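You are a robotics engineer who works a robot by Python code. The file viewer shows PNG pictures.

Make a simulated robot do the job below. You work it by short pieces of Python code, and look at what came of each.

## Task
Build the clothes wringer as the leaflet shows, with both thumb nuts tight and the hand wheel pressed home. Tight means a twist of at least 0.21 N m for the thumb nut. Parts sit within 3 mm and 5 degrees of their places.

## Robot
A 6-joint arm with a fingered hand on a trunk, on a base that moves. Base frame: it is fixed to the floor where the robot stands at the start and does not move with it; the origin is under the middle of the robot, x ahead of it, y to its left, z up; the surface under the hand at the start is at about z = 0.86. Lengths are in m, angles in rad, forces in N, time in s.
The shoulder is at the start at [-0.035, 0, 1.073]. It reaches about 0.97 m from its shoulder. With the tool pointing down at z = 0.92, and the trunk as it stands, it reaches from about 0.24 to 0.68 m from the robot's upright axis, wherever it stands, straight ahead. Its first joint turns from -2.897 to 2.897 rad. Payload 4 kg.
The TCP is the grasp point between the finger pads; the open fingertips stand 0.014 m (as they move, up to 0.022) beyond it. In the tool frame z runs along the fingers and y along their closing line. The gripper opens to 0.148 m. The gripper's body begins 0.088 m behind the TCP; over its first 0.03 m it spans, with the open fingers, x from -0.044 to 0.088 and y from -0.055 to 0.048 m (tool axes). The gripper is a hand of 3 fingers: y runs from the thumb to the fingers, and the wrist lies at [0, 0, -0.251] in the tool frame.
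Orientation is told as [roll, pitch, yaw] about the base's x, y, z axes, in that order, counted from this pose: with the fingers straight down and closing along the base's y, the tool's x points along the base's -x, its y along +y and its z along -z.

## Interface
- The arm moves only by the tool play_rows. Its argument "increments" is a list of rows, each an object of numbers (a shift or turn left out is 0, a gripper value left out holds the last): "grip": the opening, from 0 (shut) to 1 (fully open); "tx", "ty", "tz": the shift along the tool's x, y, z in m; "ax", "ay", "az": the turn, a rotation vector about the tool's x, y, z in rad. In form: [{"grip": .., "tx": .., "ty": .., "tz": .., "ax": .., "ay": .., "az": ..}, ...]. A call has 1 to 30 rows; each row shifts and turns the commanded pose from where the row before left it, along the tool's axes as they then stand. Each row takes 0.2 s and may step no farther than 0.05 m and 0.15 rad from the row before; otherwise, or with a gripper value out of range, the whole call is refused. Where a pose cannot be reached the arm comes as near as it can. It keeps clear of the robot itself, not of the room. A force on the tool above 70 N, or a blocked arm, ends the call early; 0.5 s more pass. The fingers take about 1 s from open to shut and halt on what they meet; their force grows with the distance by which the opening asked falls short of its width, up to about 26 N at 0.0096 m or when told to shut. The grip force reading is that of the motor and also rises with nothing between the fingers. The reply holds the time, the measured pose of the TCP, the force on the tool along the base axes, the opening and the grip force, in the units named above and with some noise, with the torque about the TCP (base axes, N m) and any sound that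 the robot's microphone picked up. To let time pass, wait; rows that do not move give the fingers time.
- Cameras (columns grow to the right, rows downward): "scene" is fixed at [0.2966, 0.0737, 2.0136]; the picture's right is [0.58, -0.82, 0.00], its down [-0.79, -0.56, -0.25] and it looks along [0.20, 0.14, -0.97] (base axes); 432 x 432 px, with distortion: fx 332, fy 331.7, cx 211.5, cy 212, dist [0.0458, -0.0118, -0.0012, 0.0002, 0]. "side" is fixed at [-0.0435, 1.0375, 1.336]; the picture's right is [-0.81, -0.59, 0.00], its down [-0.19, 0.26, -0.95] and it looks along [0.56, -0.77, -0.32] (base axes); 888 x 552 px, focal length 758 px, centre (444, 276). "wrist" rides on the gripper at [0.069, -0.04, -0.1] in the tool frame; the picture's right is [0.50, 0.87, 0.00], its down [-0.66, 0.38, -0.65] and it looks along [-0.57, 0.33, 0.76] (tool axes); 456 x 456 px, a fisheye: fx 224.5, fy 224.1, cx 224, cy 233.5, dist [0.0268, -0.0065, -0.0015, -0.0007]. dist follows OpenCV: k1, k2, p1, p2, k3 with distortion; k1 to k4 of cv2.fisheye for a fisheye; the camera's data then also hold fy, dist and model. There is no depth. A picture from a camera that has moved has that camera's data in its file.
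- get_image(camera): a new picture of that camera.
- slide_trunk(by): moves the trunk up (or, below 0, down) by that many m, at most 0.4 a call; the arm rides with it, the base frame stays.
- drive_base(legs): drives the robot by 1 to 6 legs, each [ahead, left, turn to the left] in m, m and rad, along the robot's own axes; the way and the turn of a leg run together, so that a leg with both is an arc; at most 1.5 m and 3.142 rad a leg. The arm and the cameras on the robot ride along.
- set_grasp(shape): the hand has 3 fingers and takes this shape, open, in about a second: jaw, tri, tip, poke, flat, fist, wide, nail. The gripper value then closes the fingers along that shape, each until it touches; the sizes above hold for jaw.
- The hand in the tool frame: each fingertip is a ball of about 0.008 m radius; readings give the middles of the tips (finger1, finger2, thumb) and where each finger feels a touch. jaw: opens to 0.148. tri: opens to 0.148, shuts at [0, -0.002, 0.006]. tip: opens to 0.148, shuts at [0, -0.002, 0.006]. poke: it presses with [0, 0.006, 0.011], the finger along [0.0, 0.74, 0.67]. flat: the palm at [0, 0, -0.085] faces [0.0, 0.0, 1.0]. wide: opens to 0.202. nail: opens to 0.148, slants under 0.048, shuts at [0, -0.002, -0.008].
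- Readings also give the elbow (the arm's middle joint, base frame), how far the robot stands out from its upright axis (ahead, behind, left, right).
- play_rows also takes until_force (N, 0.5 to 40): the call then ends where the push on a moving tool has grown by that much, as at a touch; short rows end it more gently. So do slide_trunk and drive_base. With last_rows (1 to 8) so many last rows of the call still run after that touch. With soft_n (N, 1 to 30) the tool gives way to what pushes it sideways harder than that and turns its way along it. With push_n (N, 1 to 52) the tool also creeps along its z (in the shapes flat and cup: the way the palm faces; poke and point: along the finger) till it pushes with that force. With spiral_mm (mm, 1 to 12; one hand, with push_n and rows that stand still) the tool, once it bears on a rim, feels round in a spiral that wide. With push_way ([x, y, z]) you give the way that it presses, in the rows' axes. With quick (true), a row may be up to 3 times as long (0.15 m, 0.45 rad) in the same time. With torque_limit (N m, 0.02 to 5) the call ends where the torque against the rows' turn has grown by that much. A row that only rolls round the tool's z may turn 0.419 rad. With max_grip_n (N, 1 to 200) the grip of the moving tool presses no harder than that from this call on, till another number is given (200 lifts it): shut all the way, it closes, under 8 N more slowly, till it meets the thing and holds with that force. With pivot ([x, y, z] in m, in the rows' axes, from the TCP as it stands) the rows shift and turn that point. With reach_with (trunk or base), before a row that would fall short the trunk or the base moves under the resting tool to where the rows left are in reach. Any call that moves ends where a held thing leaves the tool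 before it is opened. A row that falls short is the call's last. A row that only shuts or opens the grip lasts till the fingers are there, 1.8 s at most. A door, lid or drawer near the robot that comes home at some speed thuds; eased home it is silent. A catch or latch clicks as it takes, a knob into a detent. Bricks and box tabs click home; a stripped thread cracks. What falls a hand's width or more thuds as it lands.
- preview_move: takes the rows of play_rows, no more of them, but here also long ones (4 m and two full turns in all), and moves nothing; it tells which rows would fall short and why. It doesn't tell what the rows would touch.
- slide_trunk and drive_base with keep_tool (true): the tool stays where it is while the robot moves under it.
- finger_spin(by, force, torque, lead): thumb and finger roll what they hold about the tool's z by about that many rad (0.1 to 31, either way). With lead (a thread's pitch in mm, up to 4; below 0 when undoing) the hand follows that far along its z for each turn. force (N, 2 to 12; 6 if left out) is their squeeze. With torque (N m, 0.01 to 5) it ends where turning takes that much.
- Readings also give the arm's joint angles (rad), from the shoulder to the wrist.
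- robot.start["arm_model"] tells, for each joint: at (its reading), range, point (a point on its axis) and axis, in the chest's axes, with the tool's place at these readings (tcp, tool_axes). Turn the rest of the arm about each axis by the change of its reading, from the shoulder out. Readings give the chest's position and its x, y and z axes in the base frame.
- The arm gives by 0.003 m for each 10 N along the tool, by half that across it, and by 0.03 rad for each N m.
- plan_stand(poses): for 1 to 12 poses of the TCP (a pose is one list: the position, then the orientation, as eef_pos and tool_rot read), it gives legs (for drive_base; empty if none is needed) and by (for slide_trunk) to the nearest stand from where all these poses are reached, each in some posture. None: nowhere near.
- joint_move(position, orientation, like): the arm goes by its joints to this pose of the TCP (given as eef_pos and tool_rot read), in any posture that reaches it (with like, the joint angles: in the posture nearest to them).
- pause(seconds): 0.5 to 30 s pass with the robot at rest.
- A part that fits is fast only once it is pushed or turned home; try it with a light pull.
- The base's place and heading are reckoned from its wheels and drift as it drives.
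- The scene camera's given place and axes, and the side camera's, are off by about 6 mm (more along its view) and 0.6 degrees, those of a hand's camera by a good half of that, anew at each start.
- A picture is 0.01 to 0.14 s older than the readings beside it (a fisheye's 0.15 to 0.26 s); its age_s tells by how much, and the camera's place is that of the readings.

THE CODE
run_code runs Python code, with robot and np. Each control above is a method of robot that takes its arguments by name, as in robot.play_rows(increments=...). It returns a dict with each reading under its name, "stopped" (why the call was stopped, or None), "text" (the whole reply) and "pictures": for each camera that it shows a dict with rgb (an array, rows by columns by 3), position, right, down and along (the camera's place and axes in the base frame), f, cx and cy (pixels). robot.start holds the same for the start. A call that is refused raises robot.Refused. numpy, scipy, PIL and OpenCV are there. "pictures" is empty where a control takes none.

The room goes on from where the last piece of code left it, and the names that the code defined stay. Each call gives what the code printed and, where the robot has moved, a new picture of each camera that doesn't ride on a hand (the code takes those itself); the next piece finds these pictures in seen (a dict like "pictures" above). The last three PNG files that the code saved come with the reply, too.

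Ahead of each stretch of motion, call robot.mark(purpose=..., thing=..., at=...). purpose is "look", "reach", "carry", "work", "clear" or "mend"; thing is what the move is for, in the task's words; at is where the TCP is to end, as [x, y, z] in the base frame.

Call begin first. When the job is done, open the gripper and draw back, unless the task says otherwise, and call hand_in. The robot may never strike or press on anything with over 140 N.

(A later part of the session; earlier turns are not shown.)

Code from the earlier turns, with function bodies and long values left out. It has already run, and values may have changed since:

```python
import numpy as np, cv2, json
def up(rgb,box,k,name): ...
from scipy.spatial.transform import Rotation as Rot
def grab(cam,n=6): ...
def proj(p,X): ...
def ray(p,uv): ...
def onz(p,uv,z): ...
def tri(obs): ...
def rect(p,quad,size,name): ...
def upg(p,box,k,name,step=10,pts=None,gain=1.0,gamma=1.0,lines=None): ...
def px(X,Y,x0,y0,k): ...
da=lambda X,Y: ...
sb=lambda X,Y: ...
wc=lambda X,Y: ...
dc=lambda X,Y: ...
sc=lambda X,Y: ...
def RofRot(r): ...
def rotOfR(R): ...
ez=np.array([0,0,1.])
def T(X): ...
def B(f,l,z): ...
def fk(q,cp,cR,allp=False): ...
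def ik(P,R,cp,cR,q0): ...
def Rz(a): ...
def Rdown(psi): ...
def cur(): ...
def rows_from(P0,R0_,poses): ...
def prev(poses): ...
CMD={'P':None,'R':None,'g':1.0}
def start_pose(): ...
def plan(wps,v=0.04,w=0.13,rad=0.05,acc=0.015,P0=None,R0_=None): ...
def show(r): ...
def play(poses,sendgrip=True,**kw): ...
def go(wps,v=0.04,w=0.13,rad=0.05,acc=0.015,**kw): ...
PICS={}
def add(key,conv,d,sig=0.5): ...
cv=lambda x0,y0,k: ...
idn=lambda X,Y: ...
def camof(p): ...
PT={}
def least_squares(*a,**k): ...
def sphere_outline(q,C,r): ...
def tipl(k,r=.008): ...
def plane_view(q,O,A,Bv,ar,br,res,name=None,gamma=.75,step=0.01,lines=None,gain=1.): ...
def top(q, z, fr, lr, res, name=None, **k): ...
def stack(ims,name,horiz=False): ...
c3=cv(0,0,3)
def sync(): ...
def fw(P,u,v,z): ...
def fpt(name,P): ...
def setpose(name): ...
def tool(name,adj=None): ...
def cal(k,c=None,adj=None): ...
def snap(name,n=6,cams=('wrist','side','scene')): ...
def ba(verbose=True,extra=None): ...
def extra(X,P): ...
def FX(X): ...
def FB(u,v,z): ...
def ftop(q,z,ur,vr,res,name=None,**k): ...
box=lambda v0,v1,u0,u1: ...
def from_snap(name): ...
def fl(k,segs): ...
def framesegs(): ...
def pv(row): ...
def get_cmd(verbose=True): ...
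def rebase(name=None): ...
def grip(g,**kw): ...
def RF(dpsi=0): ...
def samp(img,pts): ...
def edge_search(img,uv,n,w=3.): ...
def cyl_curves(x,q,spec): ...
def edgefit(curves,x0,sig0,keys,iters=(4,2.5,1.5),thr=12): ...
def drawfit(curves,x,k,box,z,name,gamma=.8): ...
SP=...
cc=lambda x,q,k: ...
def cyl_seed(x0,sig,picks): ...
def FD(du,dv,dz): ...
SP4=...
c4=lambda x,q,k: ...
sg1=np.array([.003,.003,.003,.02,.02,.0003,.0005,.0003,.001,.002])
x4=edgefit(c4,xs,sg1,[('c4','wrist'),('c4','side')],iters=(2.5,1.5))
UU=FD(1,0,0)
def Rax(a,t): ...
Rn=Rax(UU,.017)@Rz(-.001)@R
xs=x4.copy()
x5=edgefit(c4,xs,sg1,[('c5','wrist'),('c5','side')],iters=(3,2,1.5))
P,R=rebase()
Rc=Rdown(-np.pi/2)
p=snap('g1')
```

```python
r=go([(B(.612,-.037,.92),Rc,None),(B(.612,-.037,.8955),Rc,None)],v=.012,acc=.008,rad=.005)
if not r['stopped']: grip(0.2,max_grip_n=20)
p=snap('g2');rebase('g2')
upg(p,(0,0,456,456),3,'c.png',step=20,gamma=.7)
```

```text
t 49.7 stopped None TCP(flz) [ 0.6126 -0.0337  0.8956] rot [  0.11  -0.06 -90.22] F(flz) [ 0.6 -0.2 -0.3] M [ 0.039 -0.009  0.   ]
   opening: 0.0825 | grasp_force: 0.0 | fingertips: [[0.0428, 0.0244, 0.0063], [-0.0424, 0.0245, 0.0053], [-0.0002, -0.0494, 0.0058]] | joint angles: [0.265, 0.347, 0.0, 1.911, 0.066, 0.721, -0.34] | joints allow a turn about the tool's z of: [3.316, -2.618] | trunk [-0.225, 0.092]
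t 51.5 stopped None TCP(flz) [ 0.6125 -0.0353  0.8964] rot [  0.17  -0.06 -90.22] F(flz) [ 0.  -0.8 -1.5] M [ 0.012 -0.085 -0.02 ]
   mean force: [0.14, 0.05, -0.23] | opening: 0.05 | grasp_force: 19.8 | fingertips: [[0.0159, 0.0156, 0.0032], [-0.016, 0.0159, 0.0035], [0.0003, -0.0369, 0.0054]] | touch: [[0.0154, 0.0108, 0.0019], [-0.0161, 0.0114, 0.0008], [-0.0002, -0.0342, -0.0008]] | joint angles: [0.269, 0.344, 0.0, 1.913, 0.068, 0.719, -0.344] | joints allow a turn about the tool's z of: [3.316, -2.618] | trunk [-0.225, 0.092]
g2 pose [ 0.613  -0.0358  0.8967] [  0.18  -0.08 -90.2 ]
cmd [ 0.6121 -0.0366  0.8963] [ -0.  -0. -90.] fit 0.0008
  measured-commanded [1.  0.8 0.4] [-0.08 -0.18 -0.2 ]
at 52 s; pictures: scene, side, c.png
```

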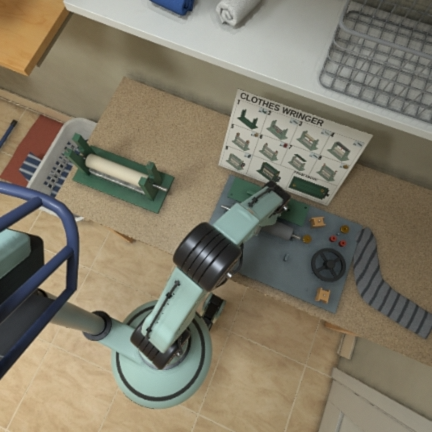

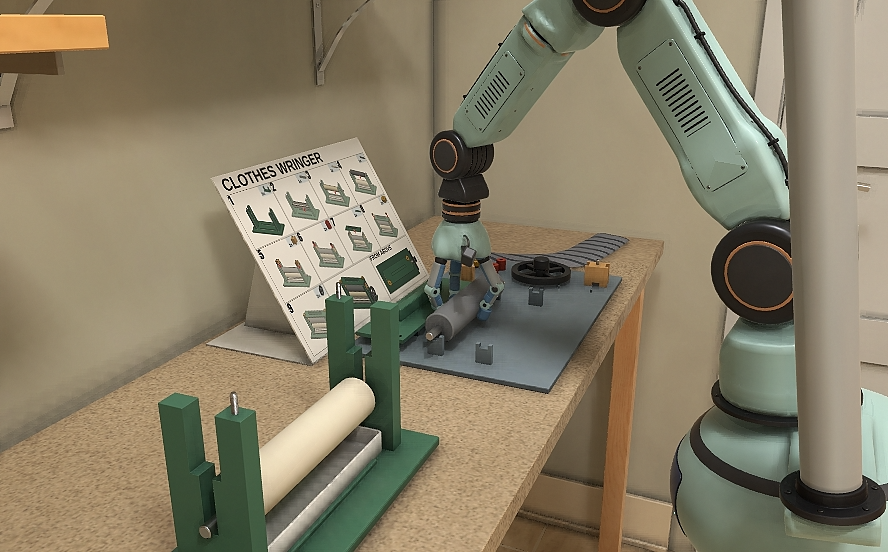

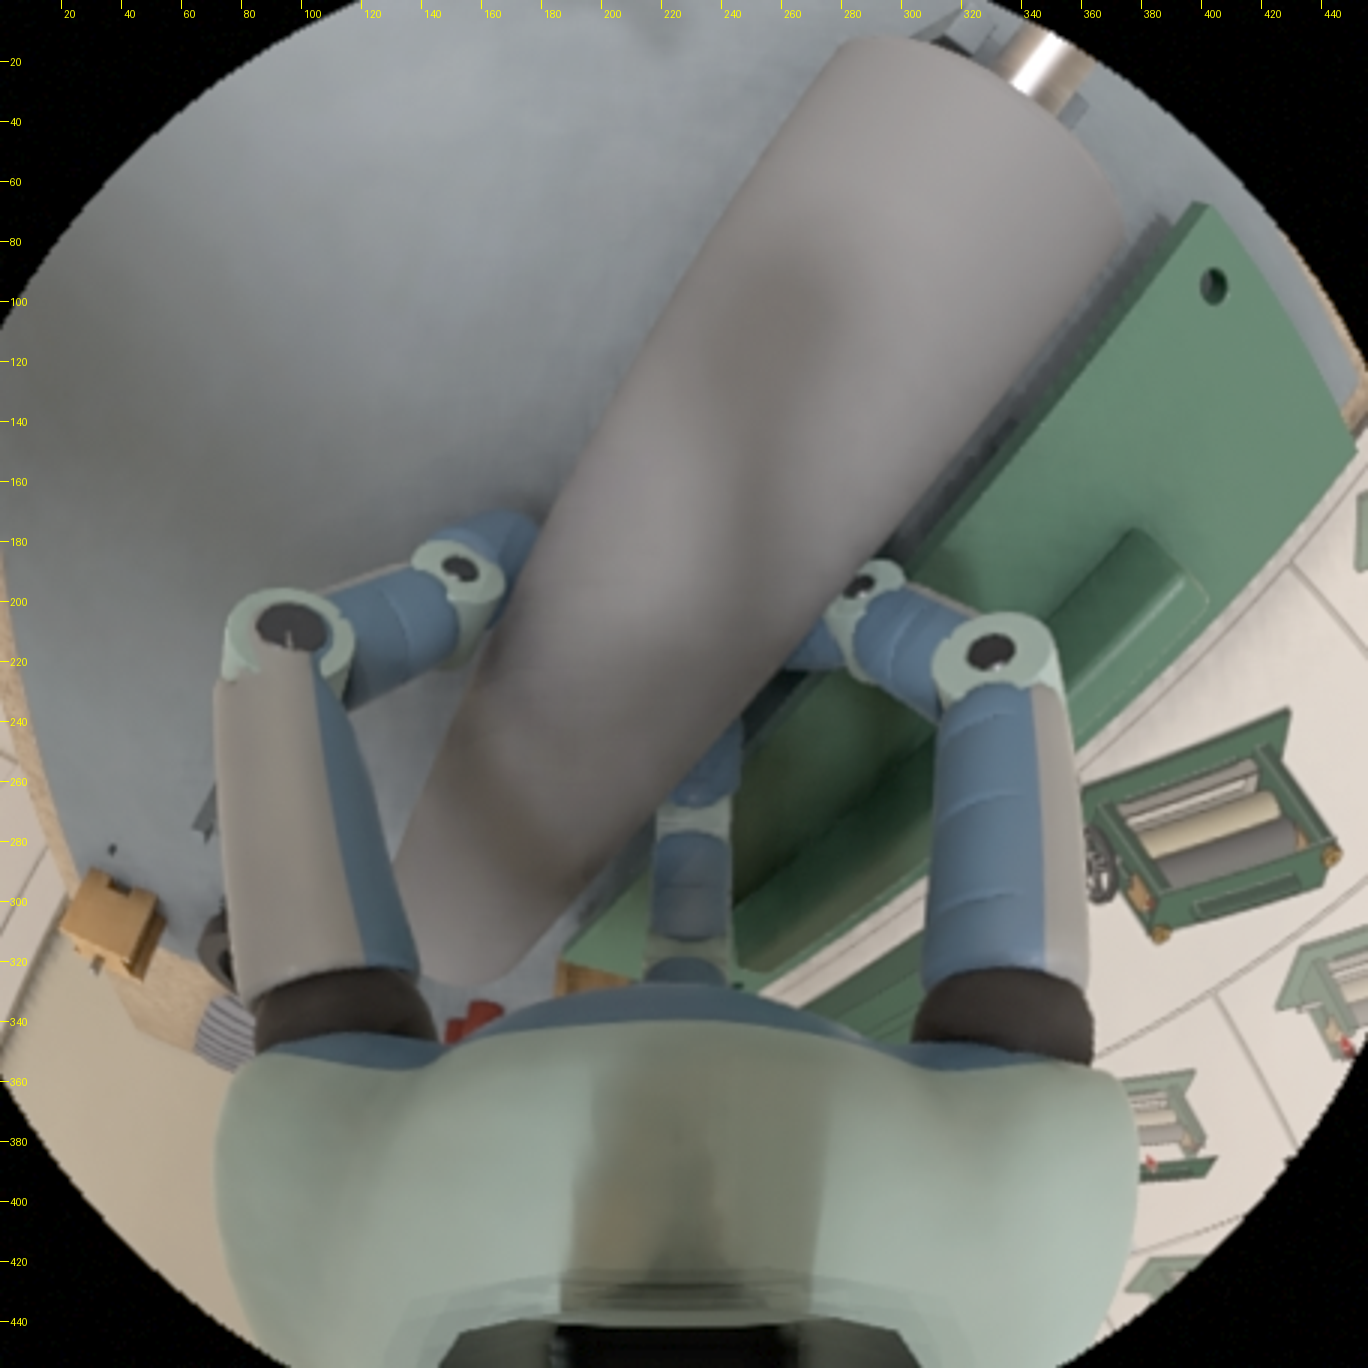

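```python
robot.mark(purpose='carry',thing='grey roller',at=list(FB(.009,.001,.98)))
r=go([(B(.612,-.0366,1.0),Rc,None),(B(.59,.14,1.105),Rc,None),(FB(.009,.001,1.11),RF(),None),(FB(.009,.001,1.065),RF(),None)],v=.04,rad=.04,acc=.007)
p=snap('g3');rebase('g3');print(FX(tool('g3')[0]))
xs=x4.copy();xs[:3]+=FX(tool('g3')[0])-FX(tool('c4')[0])+[-.0015,-.005,0];xs[3:5]=0;xs[9]=.144
SPg={'wrist':SP['wrist'],'side':[('sil','R',(-1,0.02,.1)),('sil','R',(1,-.06,.1)),('sil','R',(-1,-.1,-.05)),('end','R',('L',-60,60)),('end','R',('R',80,200)),('sil','a',(1,.118,.14)),('sil','a',(-1,.12,.14)),('end','a',('aL',-150,60))]}
cg=lambda x,q,k:cyl_curves(x,q,SPg[k[1]])
sg1=np.array([.003,.003,.003,.02,.02,.0001,.0002,.0001,.0003,.002])
xg=edgefit(cg,xs,sg1,[('g3','wrist'),('g3','side')],iters=(4,2.5,1.5),thr=8)
drawfit(cg,xg,('g3','wrist'),(100,0,400,345),4,'a.png');drawfit(cg,xg,('g3','side'),(150,240,410,440),6,'b.png')
```

```text
t 57.0 stopped None TCP(flz) [0.5775 0.4772 1.0649] rot [  0.     0.17 -88.9 ] F(flz) [ 0.3 -1.4 -6.8] M [ 0.029 -0.099  0.01 ]
   opening: 0.0486 | grasp_force: 19.9 | fingertips: [[0.0134, 0.0159, 0.0013], [-0.014, 0.0162, 0.0012], [0.0003, -0.0369, 0.0054]] | touch: [[0.0129, 0.0111, 0.0001], [-0.0139, 0.0113, 0.0016], [-0.0003, -0.0342, -0.0022]] | joint angles: [-0.826, 0.407, 0.0, 1.332, -0.127, 1.288, 0.803] | joints allow a turn about the tool's z of: [2.094, -3.665] | trunk [-0.225, 0.092]
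g3 pose [0.5784 0.4771 1.0658] [  0.06   0.19 -88.85]
cmd [0.5771 0.4778 1.0637] [ -0.    0.  -88.9] fit 0.0012
  measured-commanded [ 1.3 -0.7  2.1] [ 0.19 -0.06  0.05]
[ 0.0099 -0.      1.0658]
fit [   0.6   -2.2 1066.5   -4.3   23.    23.9  109.2    5.8  143.7  144. ] sd [0.1 0.2 0.1 0.8 0.9 0.  0.2 0.1 0.2 2. ] med 0.32
at 57 s; pictures: scene, side, a.png, b.png
```

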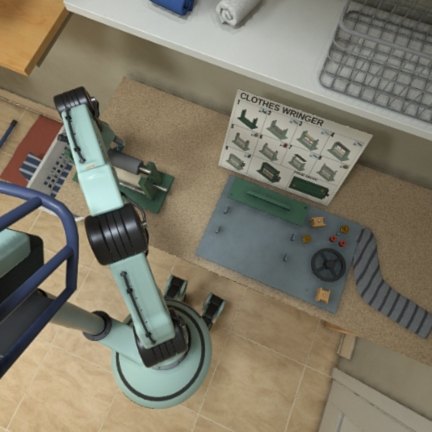

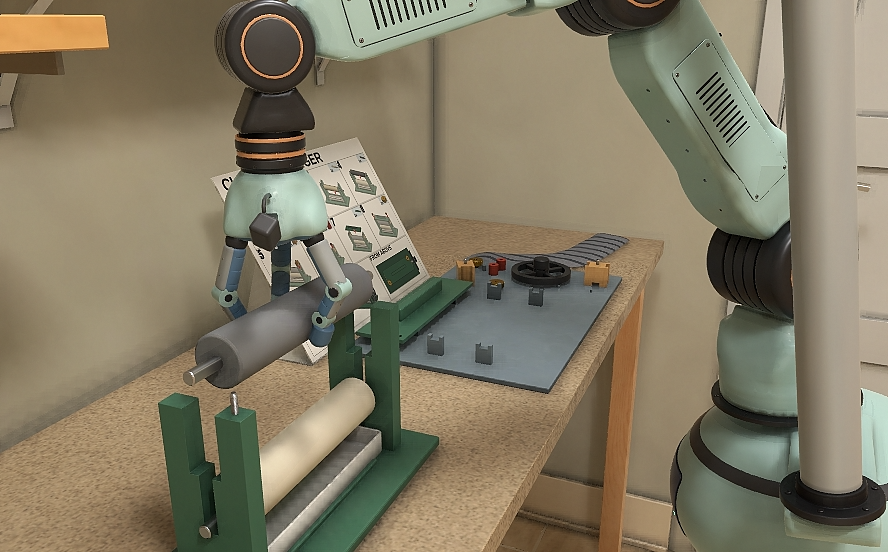

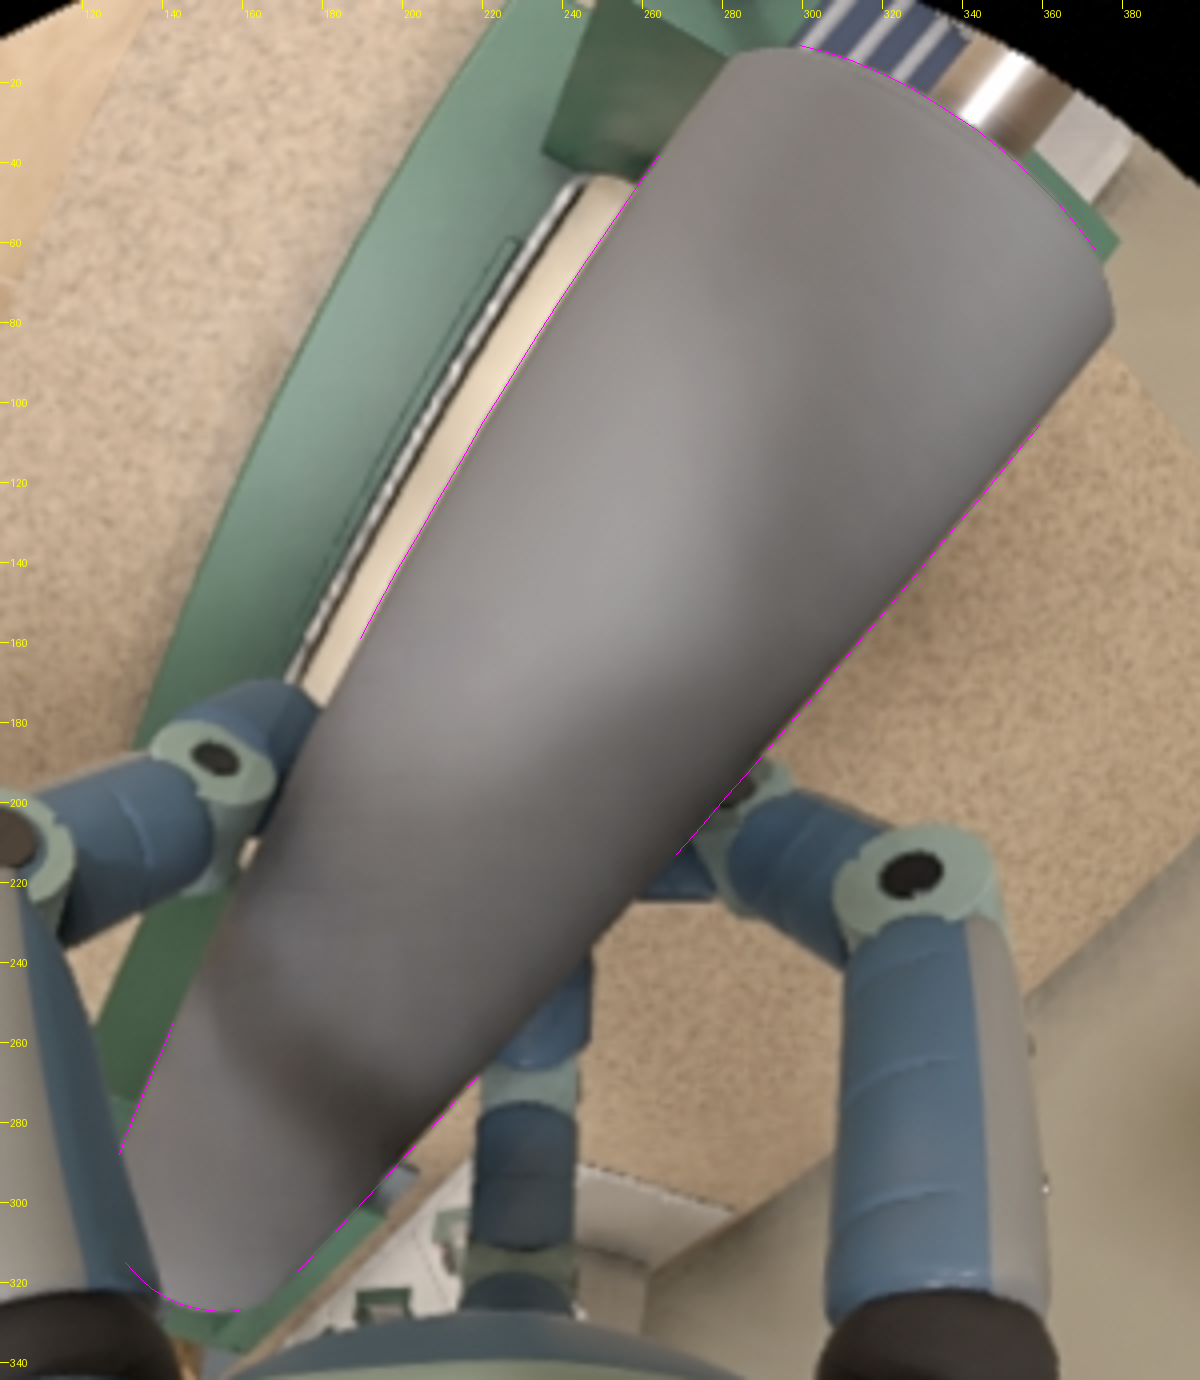

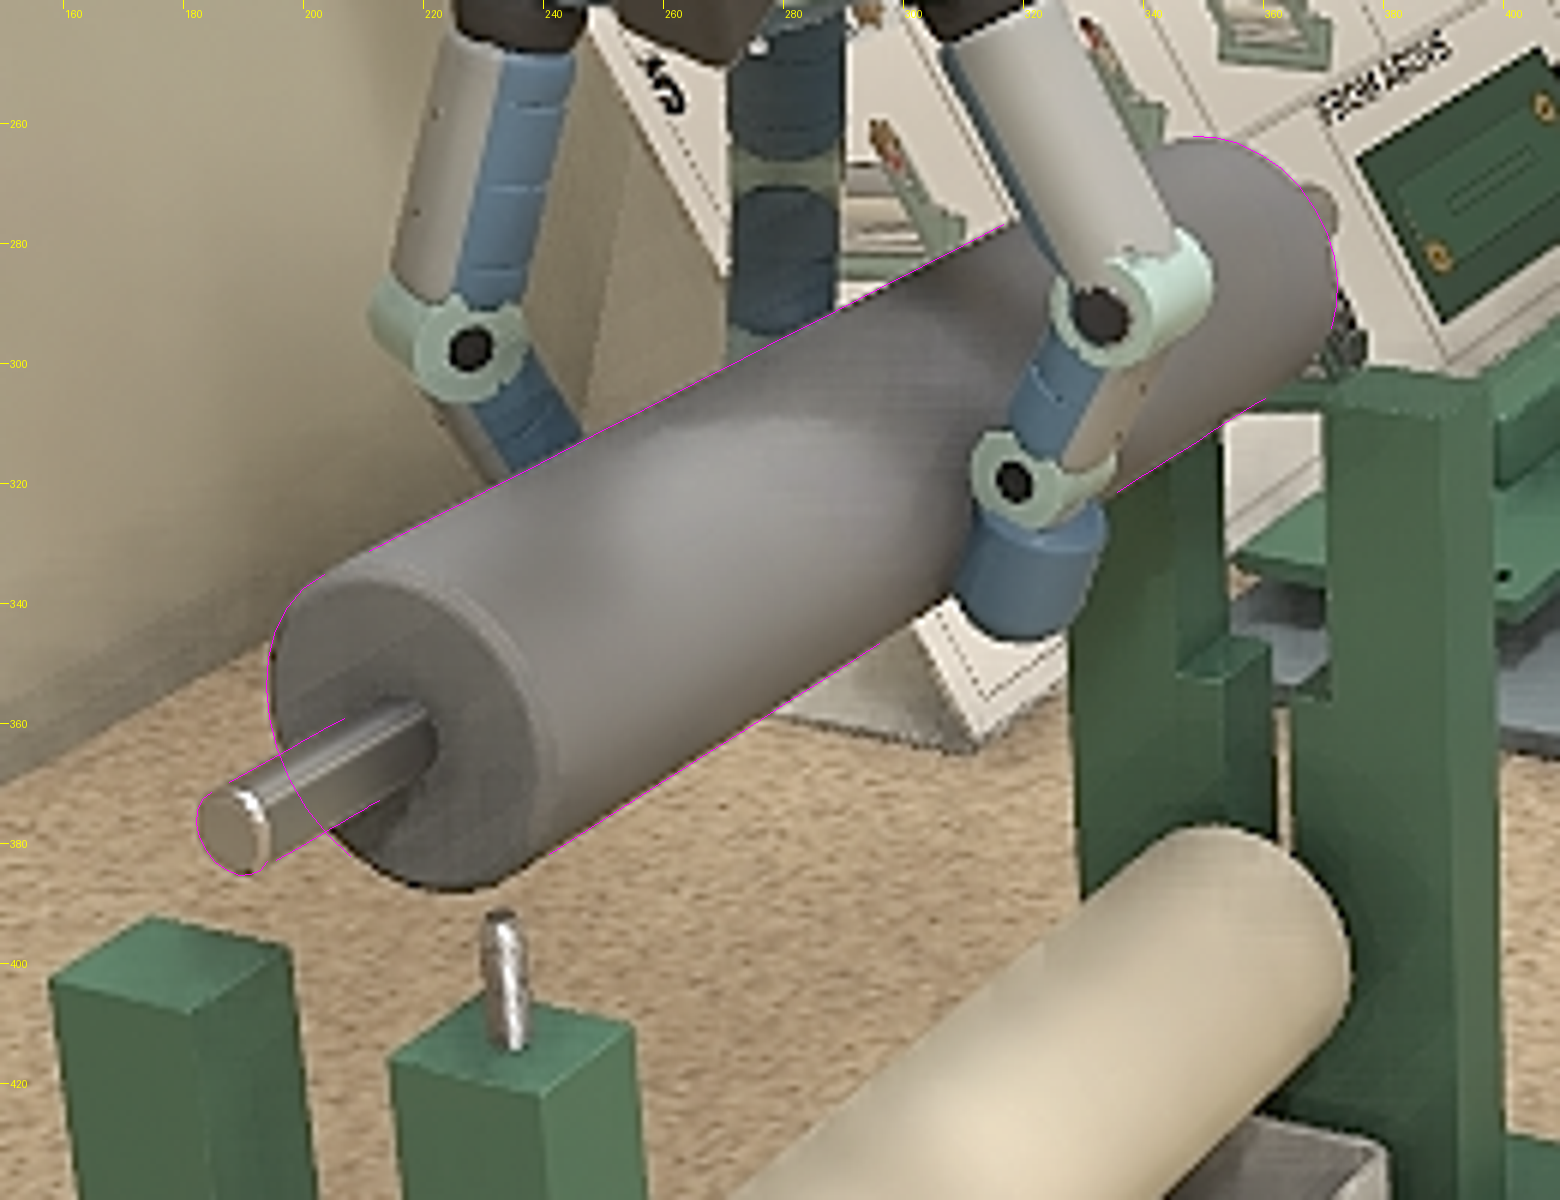

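```python
Rn=Rax(UU,-.022)@Rz(.005)@CMD['R']
r=go([(FB(.0085,.0025,1.04),Rn,None),(FB(.0085,.0025,.995),Rn,None)],v=.015,acc=.005,rad=.01)
r=go([(FB(.0085,.0025,.975),Rn,None)],v=.004,acc=.004,until_force=6)
p=snap('g4');rebase('g4');print(FX(tool('g4')[0]))
xs=xg.copy();xs[:3]+=FX(tool('g4')[0])-FX(tool('g3')[0]);xs[3:5]=0
xg4=edgefit(c4,xs,sg1,[('g4','wrist'),('g4','side')],iters=(3,2,1.5),thr=8)
drawfit(c4,xg4,('g4','side'),(160,310,420,552),6,'b.png')
```

```text
t 58.9 stopped None TCP(flz) [0.5762 0.4806 0.9955] rot [ -0.    -1.2  -88.56] F(flz) [ 0.2 -0.3 -7.4] M [ 0.038 -0.06   0.04 ]
   opening: 0.0481 | grasp_force: 19.9 | fingertips: [[0.0135, 0.015, 0.0019], [-0.014, 0.0162, 0.0012], [0.0003, -0.0369, 0.0054]] | touch: [[0.0125, 0.0105, 0.0009], [-0.0141, 0.0108, 0.0006], [0.0007, -0.0343, -0.0018]] | joint angles: [-0.826, 0.473, 0.0, 1.429, -0.154, 1.141, 0.827] | joints allow a turn about the tool's z of: [2.094, -3.84] | trunk [-0.225, 0.092]
t 60.9 stopped stopped in row 6: the force on the tool changed by as much as was asked; the commanded pose now lies on the row's line, as far along as the tool got TCP(flz) [0.5779 0.4809 0.9787] rot [ -0.    -1.2  -88.56] F(flz) [-0.1 -0.7 -5.1] M [-0.016 -0.027 -0.03 ]
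   opening: 0.048 | grasp_force: 19.6 | fingertips: [[0.0135, 0.015, 0.0019], [-0.014, 0.0162, 0.0012], [0.0, -0.036, 0.0047]] | touch: [[0.0131, 0.0111, 0.0005], [-0.0141, 0.0115, 0.0], [0.0001, -0.034, -0.0017]] | joint angles: [-0.819, 0.49, 0.0, 1.452, -0.155, 1.103, 0.827] | joints allow a turn about the tool's z of: [2.094, -3.84] | stopped in row 6: the force on the tool changed by as much as was asked; the commanded pose now lies on the row's line, as far along as the tool got | trunk [-0.225, 0.092]
g4 pose [0.5777 0.4799 0.9788] [  0.04  -1.22 -88.59]
cmd [0.5769 0.4798 0.9783] [ -0.01  -1.26 -88.6 ] fit 0.0008
  measured-commanded [0.8 0.1 0.6] [ 0.04 -0.04  0.01]
[0.0093 0.0028 0.9788]
fit [ -0.2  -0.5 978.9   9.    6.4  24.5 109.3   3.7 147.6 144. ] sd [0.1 0.2 0.1 1.  1.4 0.1 0.2 0.1 0.4 2. ] med 0.6
at 61 s; pictures: scene, side, b.png
```

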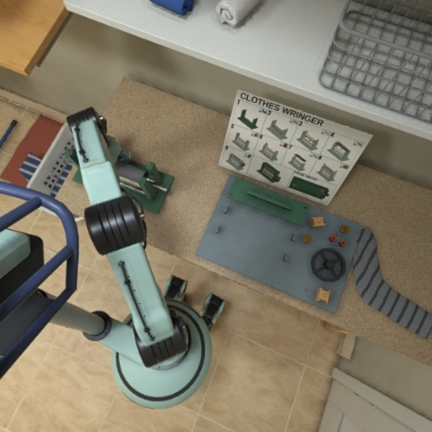

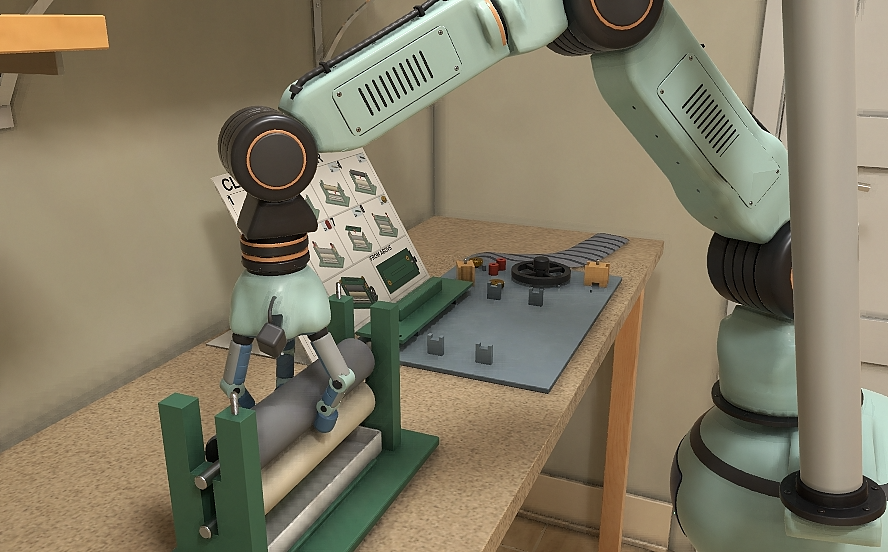

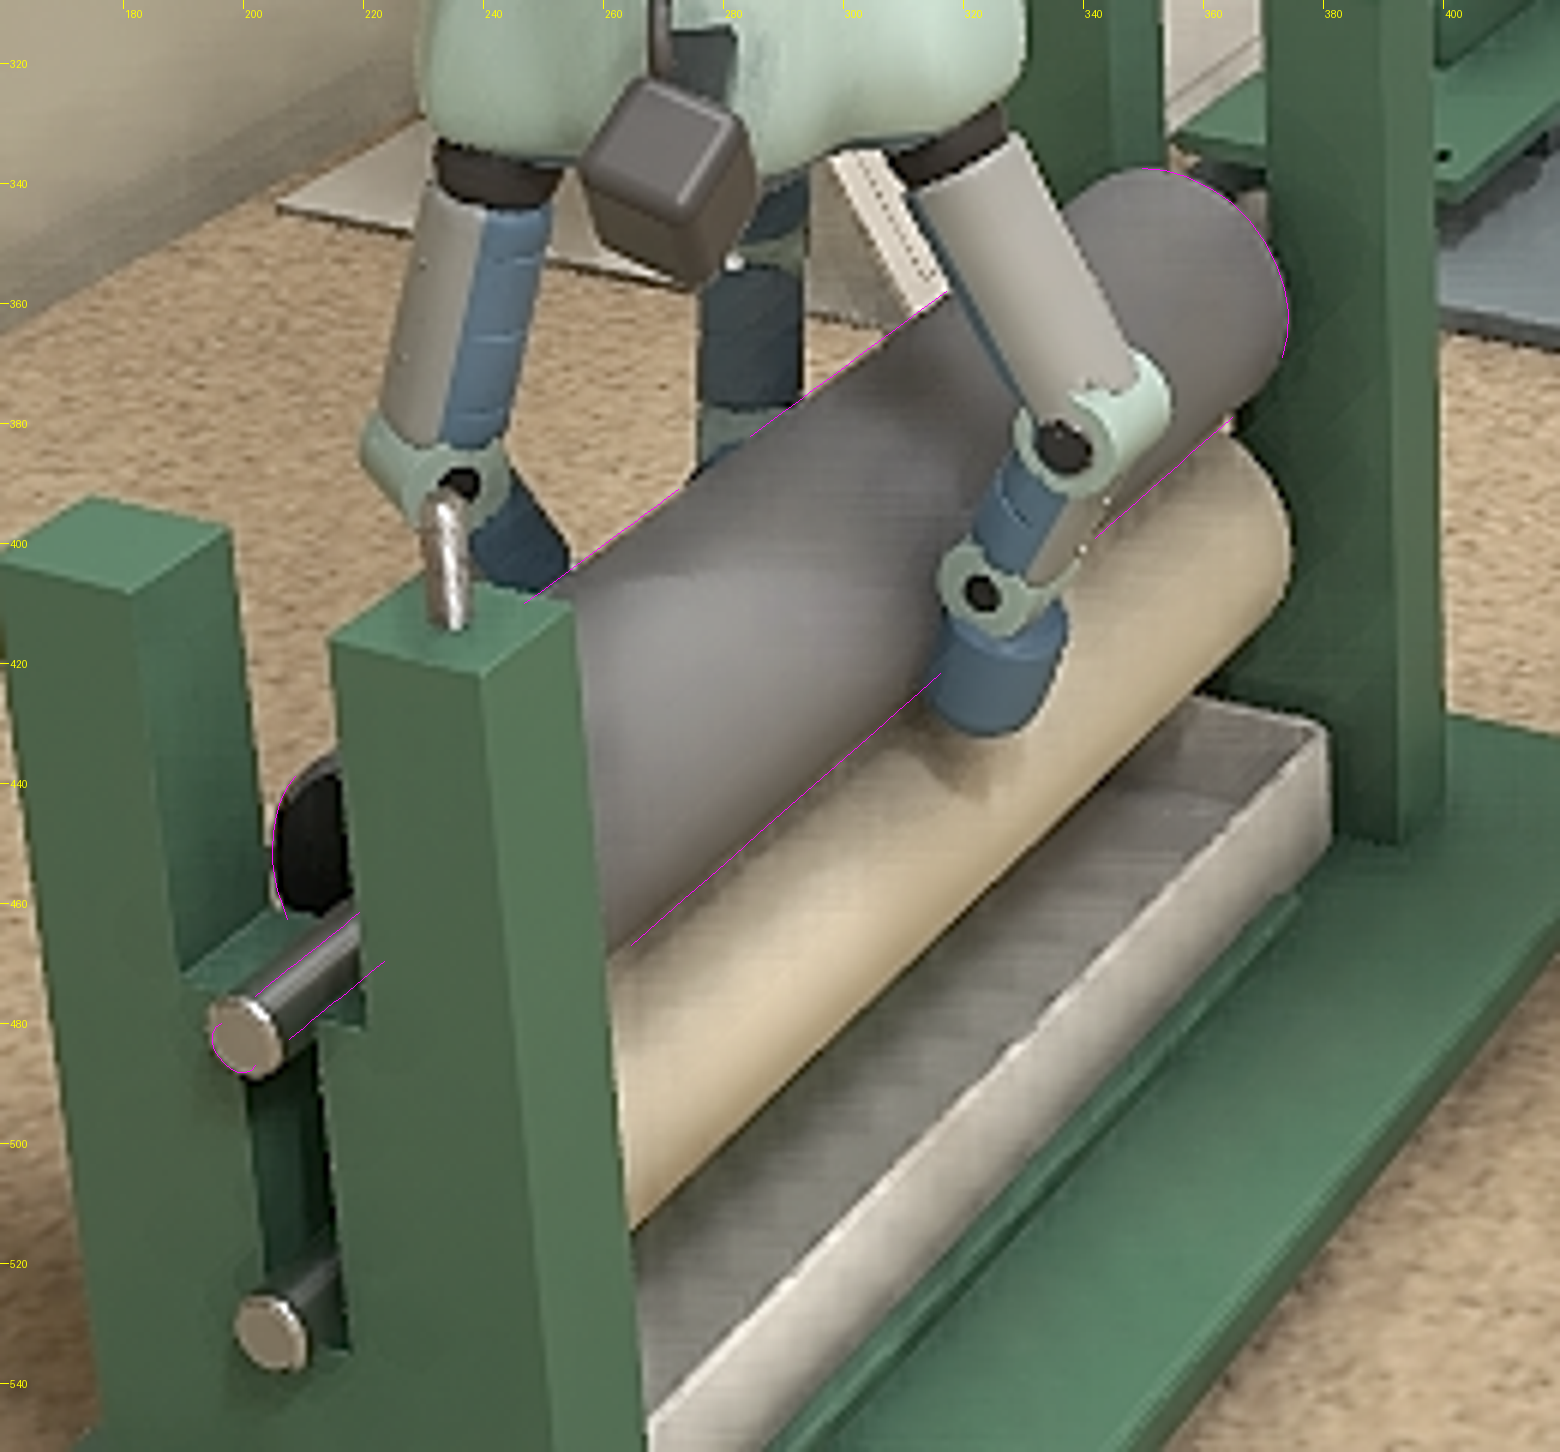

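```python
def onplane(q,uv,O,n):
    d=ray(q,uv);o=q['position'];return o+d*((O-o)@n)/(d@n)
q=cal(('g4','side'));c=cv(160,310,6)
for uv in (c(246,1038),c(271,1334)): print(FX(onplane(q,uv,FB(0,0,0),UU)))
add(('g1','wrist'),c3,{'holeL':(1099,269),'holeR':(733,895),'leaf_nutL':(937,862),'leaf_nutR':(824,996),'leaf_BR':(727,936),'bar_LF':(1088,203),'bar_LB':(1252,403),'red1':(501,963),'red2':(478,984),'blk1_pin':(136,898),'peg1':(162,781),'mat_LB':(1263,349),'nut1':(482,866)},.6)
add(('g2','wrist'),c3,{'holeL':(1213,286),'bar_LF':(1207,203),'bar_LB':(1358,452),'peg1':(112,849),'blk1_pin':(95,972)},.7)
ba(verbose=['blk','red','nut','wheel','hole','bar','peg'],extra=extra)
for nm in ('blk1_pin','blk2_pin'):
    f,l,z=T(PT[nm]);print(nm,f,l,z)
    stack([top(k,z-.007,(f-.04,f+.04),(l-.04,l+.04),.00018) for k in (('s1','wrist'),('t1','wrist'),('g4','scene'))],nm+'.png',horiz=True)
upg(PICS['g4','side'],(445,245,625,310),8,'b.png',gamma=.7)
```

```text
[-0.      0.1432  0.9785]
[-0.      0.1453  0.9328]
rms 0.74
wrist [ 2.1 -0.5 -2.3 -6.3 -2.1  1.8] sd [0.4 1.7 2.  1.3 1.2 1.2]
side [ 9.9  5.1  0.8 -4.1 -7.3 -1.6] sd [1.1 2.4 1.7 0.9 1.  1.2]
scene [-5.7  2.1  6.6  3.1 -3.5 -7.3] sd [4.2 3.7 2.7 3.2 3.4 1.2]
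cf=568.5(0.6) cl=476.9(0.7) yaw=19.8(1.2) zb=867.7(2.5) zt=1039.1(2.5) a=118.2(0.3) t=19.2(0.2) W=39.5(0.2) w1=15.8(0.1) w2=6.6(0.1) zs=980.1(2.5) z0=926.1(2.5) sf=28.1(0.3) zst=1058.0(2.5) ri=29.8(0.4) rw=3.9(0.7) rl=89.1(0.4) rh=4.5(0.6) pw=73.4(0.5) pl=167.2(2.0) pr=167.9(0.8)
bar_LB [0.7291 0.1025 0.8799] [1.  0.9 2.6]
bar_LF [0.6479 0.102  0.8788] [1.3 1.4 3.4]
bar_RB [ 0.729  -0.1778  0.8812] [2.4 1.4 3.2]
bar_RF [ 0.6497 -0.1776  0.8778] [1.8 1.5 3.2]
blk1_pin [ 0.4556 -0.3114  0.9097] [0.8 1.1 2.6]
blk2_pin [ 0.6818 -0.2207  0.9092] [1.2 1.  2.6]
holeL [0.6591 0.0899 0.8819] [0.7 0.8 2.5]
holeR [ 0.7167 -0.1658  0.8821] [1.6 1.1 2.8]
nut1 [ 0.6155 -0.208   0.8784] [1.1 0.9 2.7]
nut2 [ 0.6972 -0.3153  0.8778] [1.7 1.7 2.9]
peg1 [ 0.4537 -0.2635  0.8655] [0.8 1.2 2.7]
red1 [ 0.6509 -0.2887  0.8822] [1.2 1.2 2.7]
red2 [ 0.6479 -0.3236  0.8824] [1.4 1.7 2.8]
wheel [ 0.5612 -0.3013  0.9008] [1.4 1.9 2.8]
  big ('c3', 'side') T:cam [-0.2  1.4]
  big ('c3', 'wrist') F:-W,-a-t,zt [-0.2  1.2]
  big ('g2', 'wrist') bar_LF [-1.2 -0.3]
  big ('s1', 'wrist') bar_RF [ 0.1 -1.6]
  big ('t3', 'side') T:cam [0.1 1.3]
  big ('t4', 'wrist') F:-W,a,zt [-1.3  0.2]
  big ('t4', 'wrist') blk2_pin [-0.1 -1.6]
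  big ('t7', 'wrist') F:-w2,-a-t,z0 [-1.3 -0.4]
blk1_pin 0.45555578796321194 -0.3114052163431825 0.9097093004562881
blk2_pin 0.6818010240969082 -0.22071439759294567 0.9091916246947808
at 61 s; pictures: blk1_pin.png, blk2_pin.png, b.png
```

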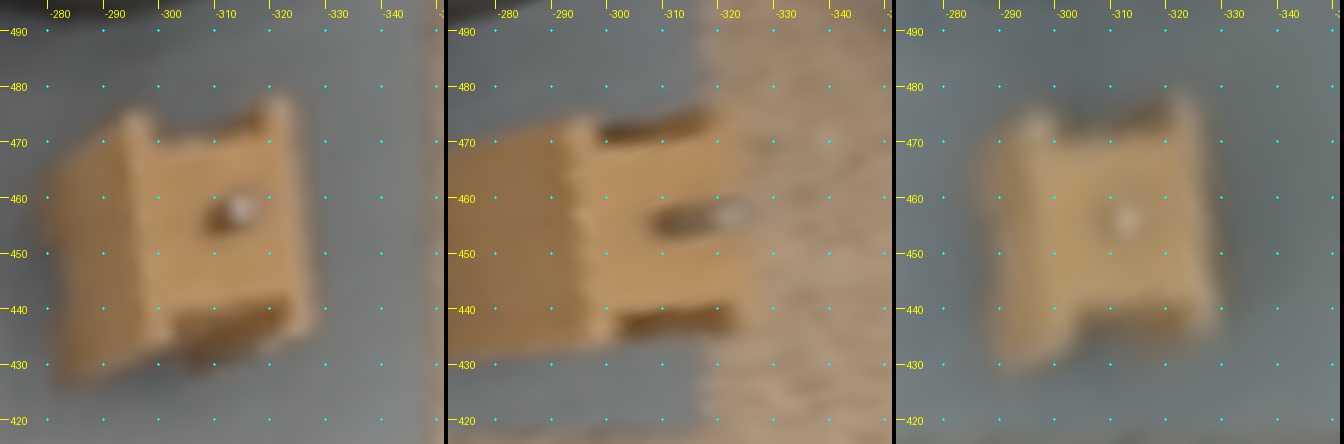

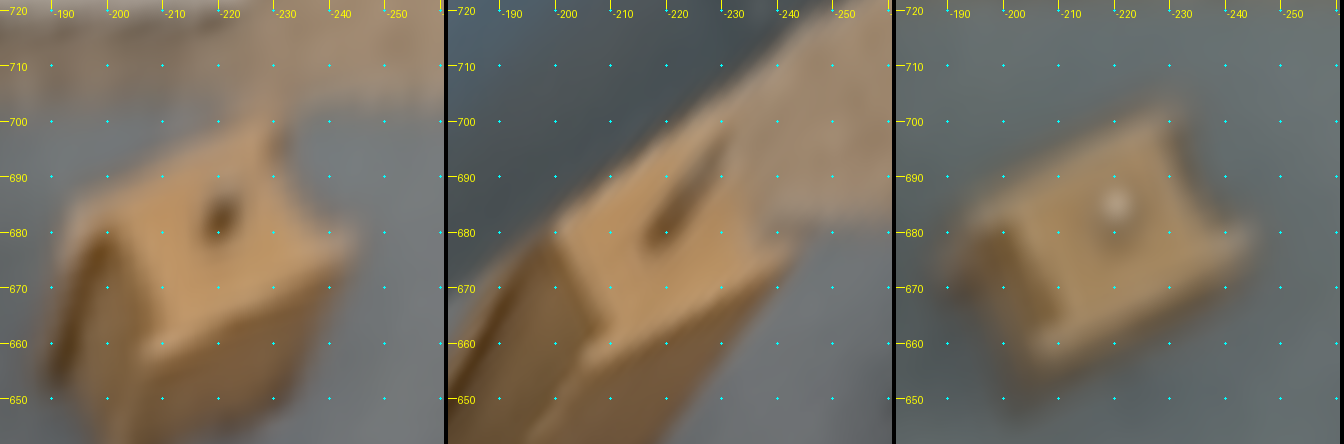

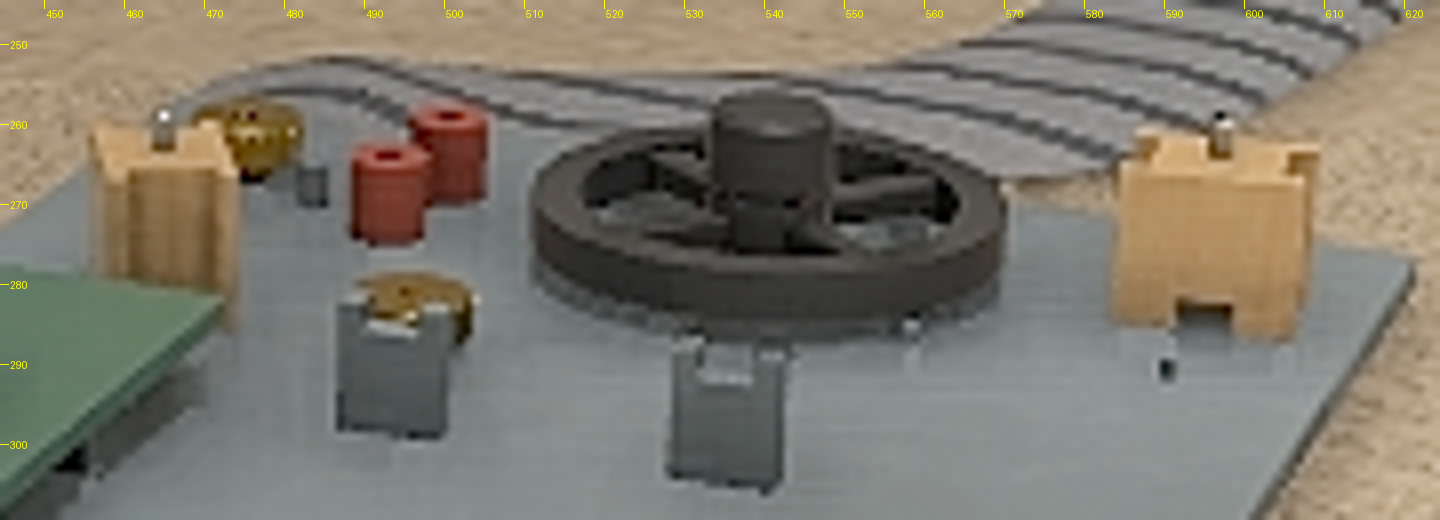

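```python
robot.mark(purpose='clear',thing='grey roller',at=list(FB(.008,.002,1.09)))
grip(.52)
rebase()
psi1=np.radians(6.1);Rb=Rdown(psi1)
Pb=B(.4556,-.3114,0)+Rb[:,1]*.009
robot.mark(purpose='reach',thing='bearing block',at=list(Pb+.904*ez))
r=go([(FB(.008,.002,1.10),RF(),None),(B(.55,.2,1.10),Rdown(-1.1),.45),(Pb+1.03*ez,Rb,.42),(Pb+.945*ez,Rb,.42)],v=.045,rad=.06)
p=snap('b1');rebase('b1')
upg(p,(0,0,456,456),3,'c.png',step=20,gamma=.7)
```

```text
t 62.0 stopped None TCP(flz) [0.5751 0.4796 0.9782] rot [ -0.11  -1.2  -88.56] F(flz) [-0.8  0.2  0.8] M [-0.02   0.004  0.   ]
   mean force: [0.1, -0.03, -1.51] | opening: 0.0782 | grasp_force: 0.0 | fingertips: [[0.0402, 0.0252, 0.0065], [-0.0411, 0.0244, 0.0057], [0.0003, -0.0469, 0.0058]] | joint angles: [-0.819, 0.489, 0.0, 1.454, -0.154, 1.103, 0.827] | joints allow a turn about the tool's z of: [2.094, -3.84] | trunk [-0.225, 0.092]
cmd [0.5766 0.4803 0.9787] [  0.01  -1.26 -88.61] fit 0.0012
t 67.6 stopped None TCP(flz) [ 0.455  -0.3008  0.9436] rot [0.06 0.   6.09] F(flz) [ 0.6  1.3 -0.2] M [ 0.012  0.008 -0.01 ]
   opening: 0.0615 | grasp_force: 0.1 | fingertips: [[0.0348, 0.0193, 0.0058], [-0.0341, 0.0202, 0.0061], [0.0003, -0.04, 0.0069]] | joint angles: [0.942, 0.382, 0.0, 1.78, 0.175, 0.887, -2.754] | joints allow a turn about the tool's z of: [5.76, -0.175] | trunk [-0.225, 0.092]
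b1 pose [ 0.4549 -0.3004  0.9435] [0.04 0.1  6.07]
cmd [ 0.4556 -0.3026  0.9449] [ 0.   -0.    6.13] fit 0.0009
  measured-commanded [-0.6  2.2 -1.3] [ 0.02  0.11 -0.06]
at 68 s; pictures: scene, side, c.png
```

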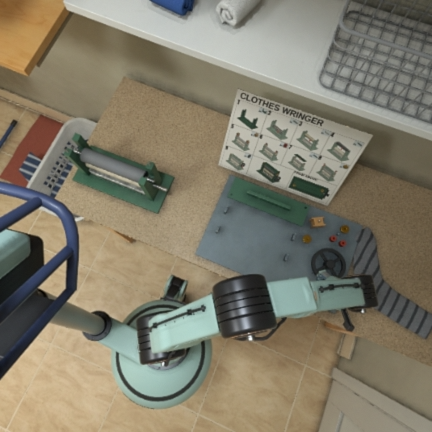

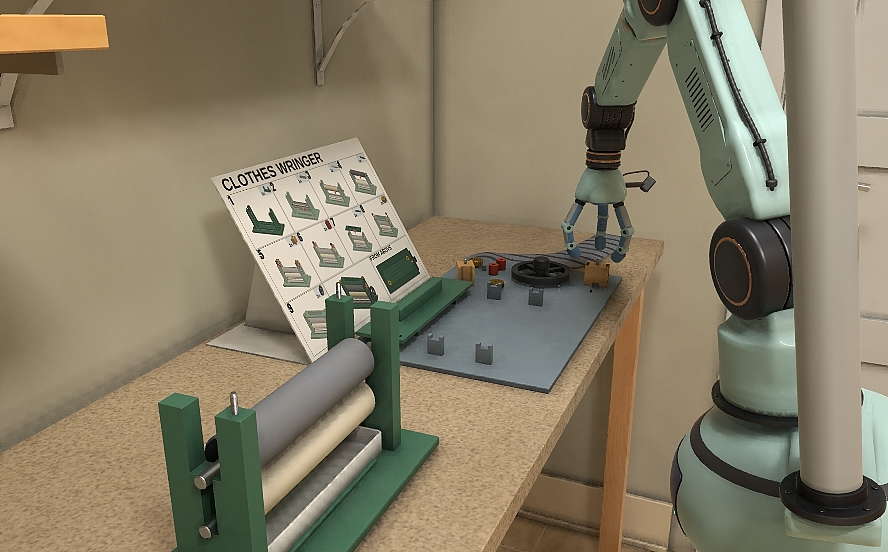

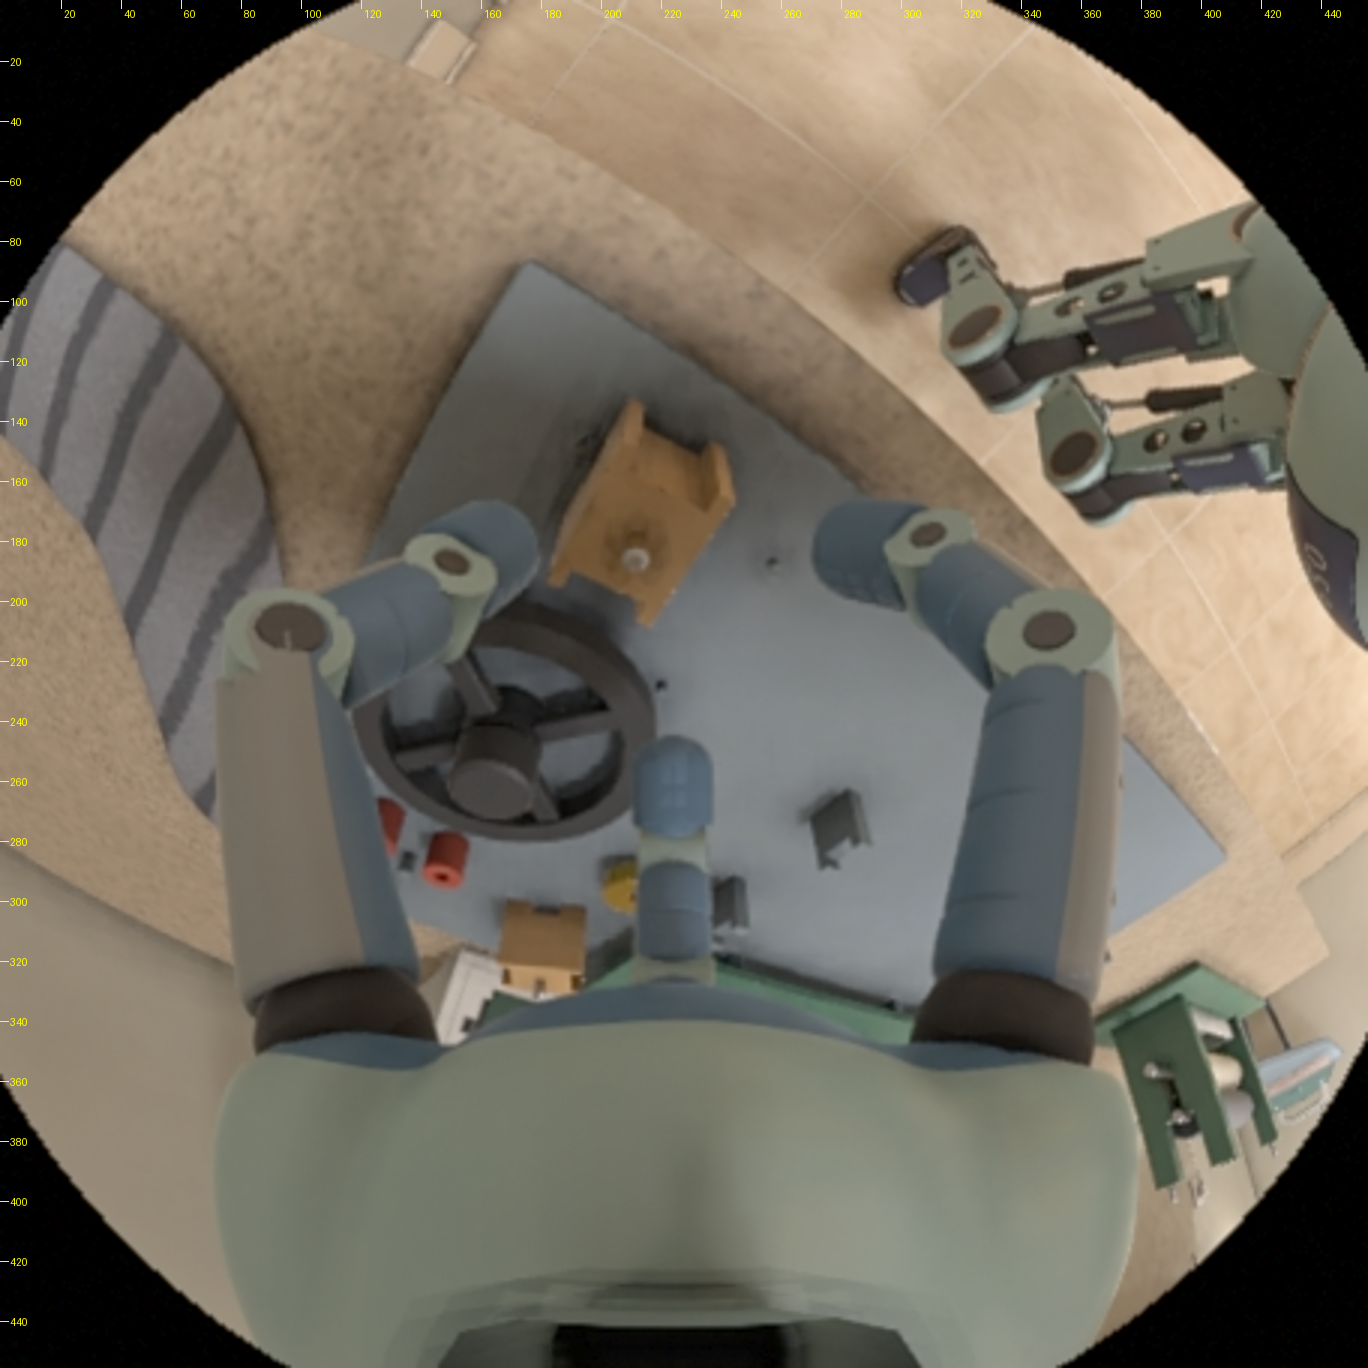

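```python
upg(PICS['b1','wrist'],(170,120,270,220),12,'a.png',gamma=.7)
upg(PICS['b1','wrist'],(110,190,260,340),9,'b.png',gamma=.6)
stack([top(('b1','wrist'),.9025,(.42,.49),(-.275,-.345),.0001)],'c.png')
```

```text
at 68 s; pictures: a.png, b.png, c.png
```

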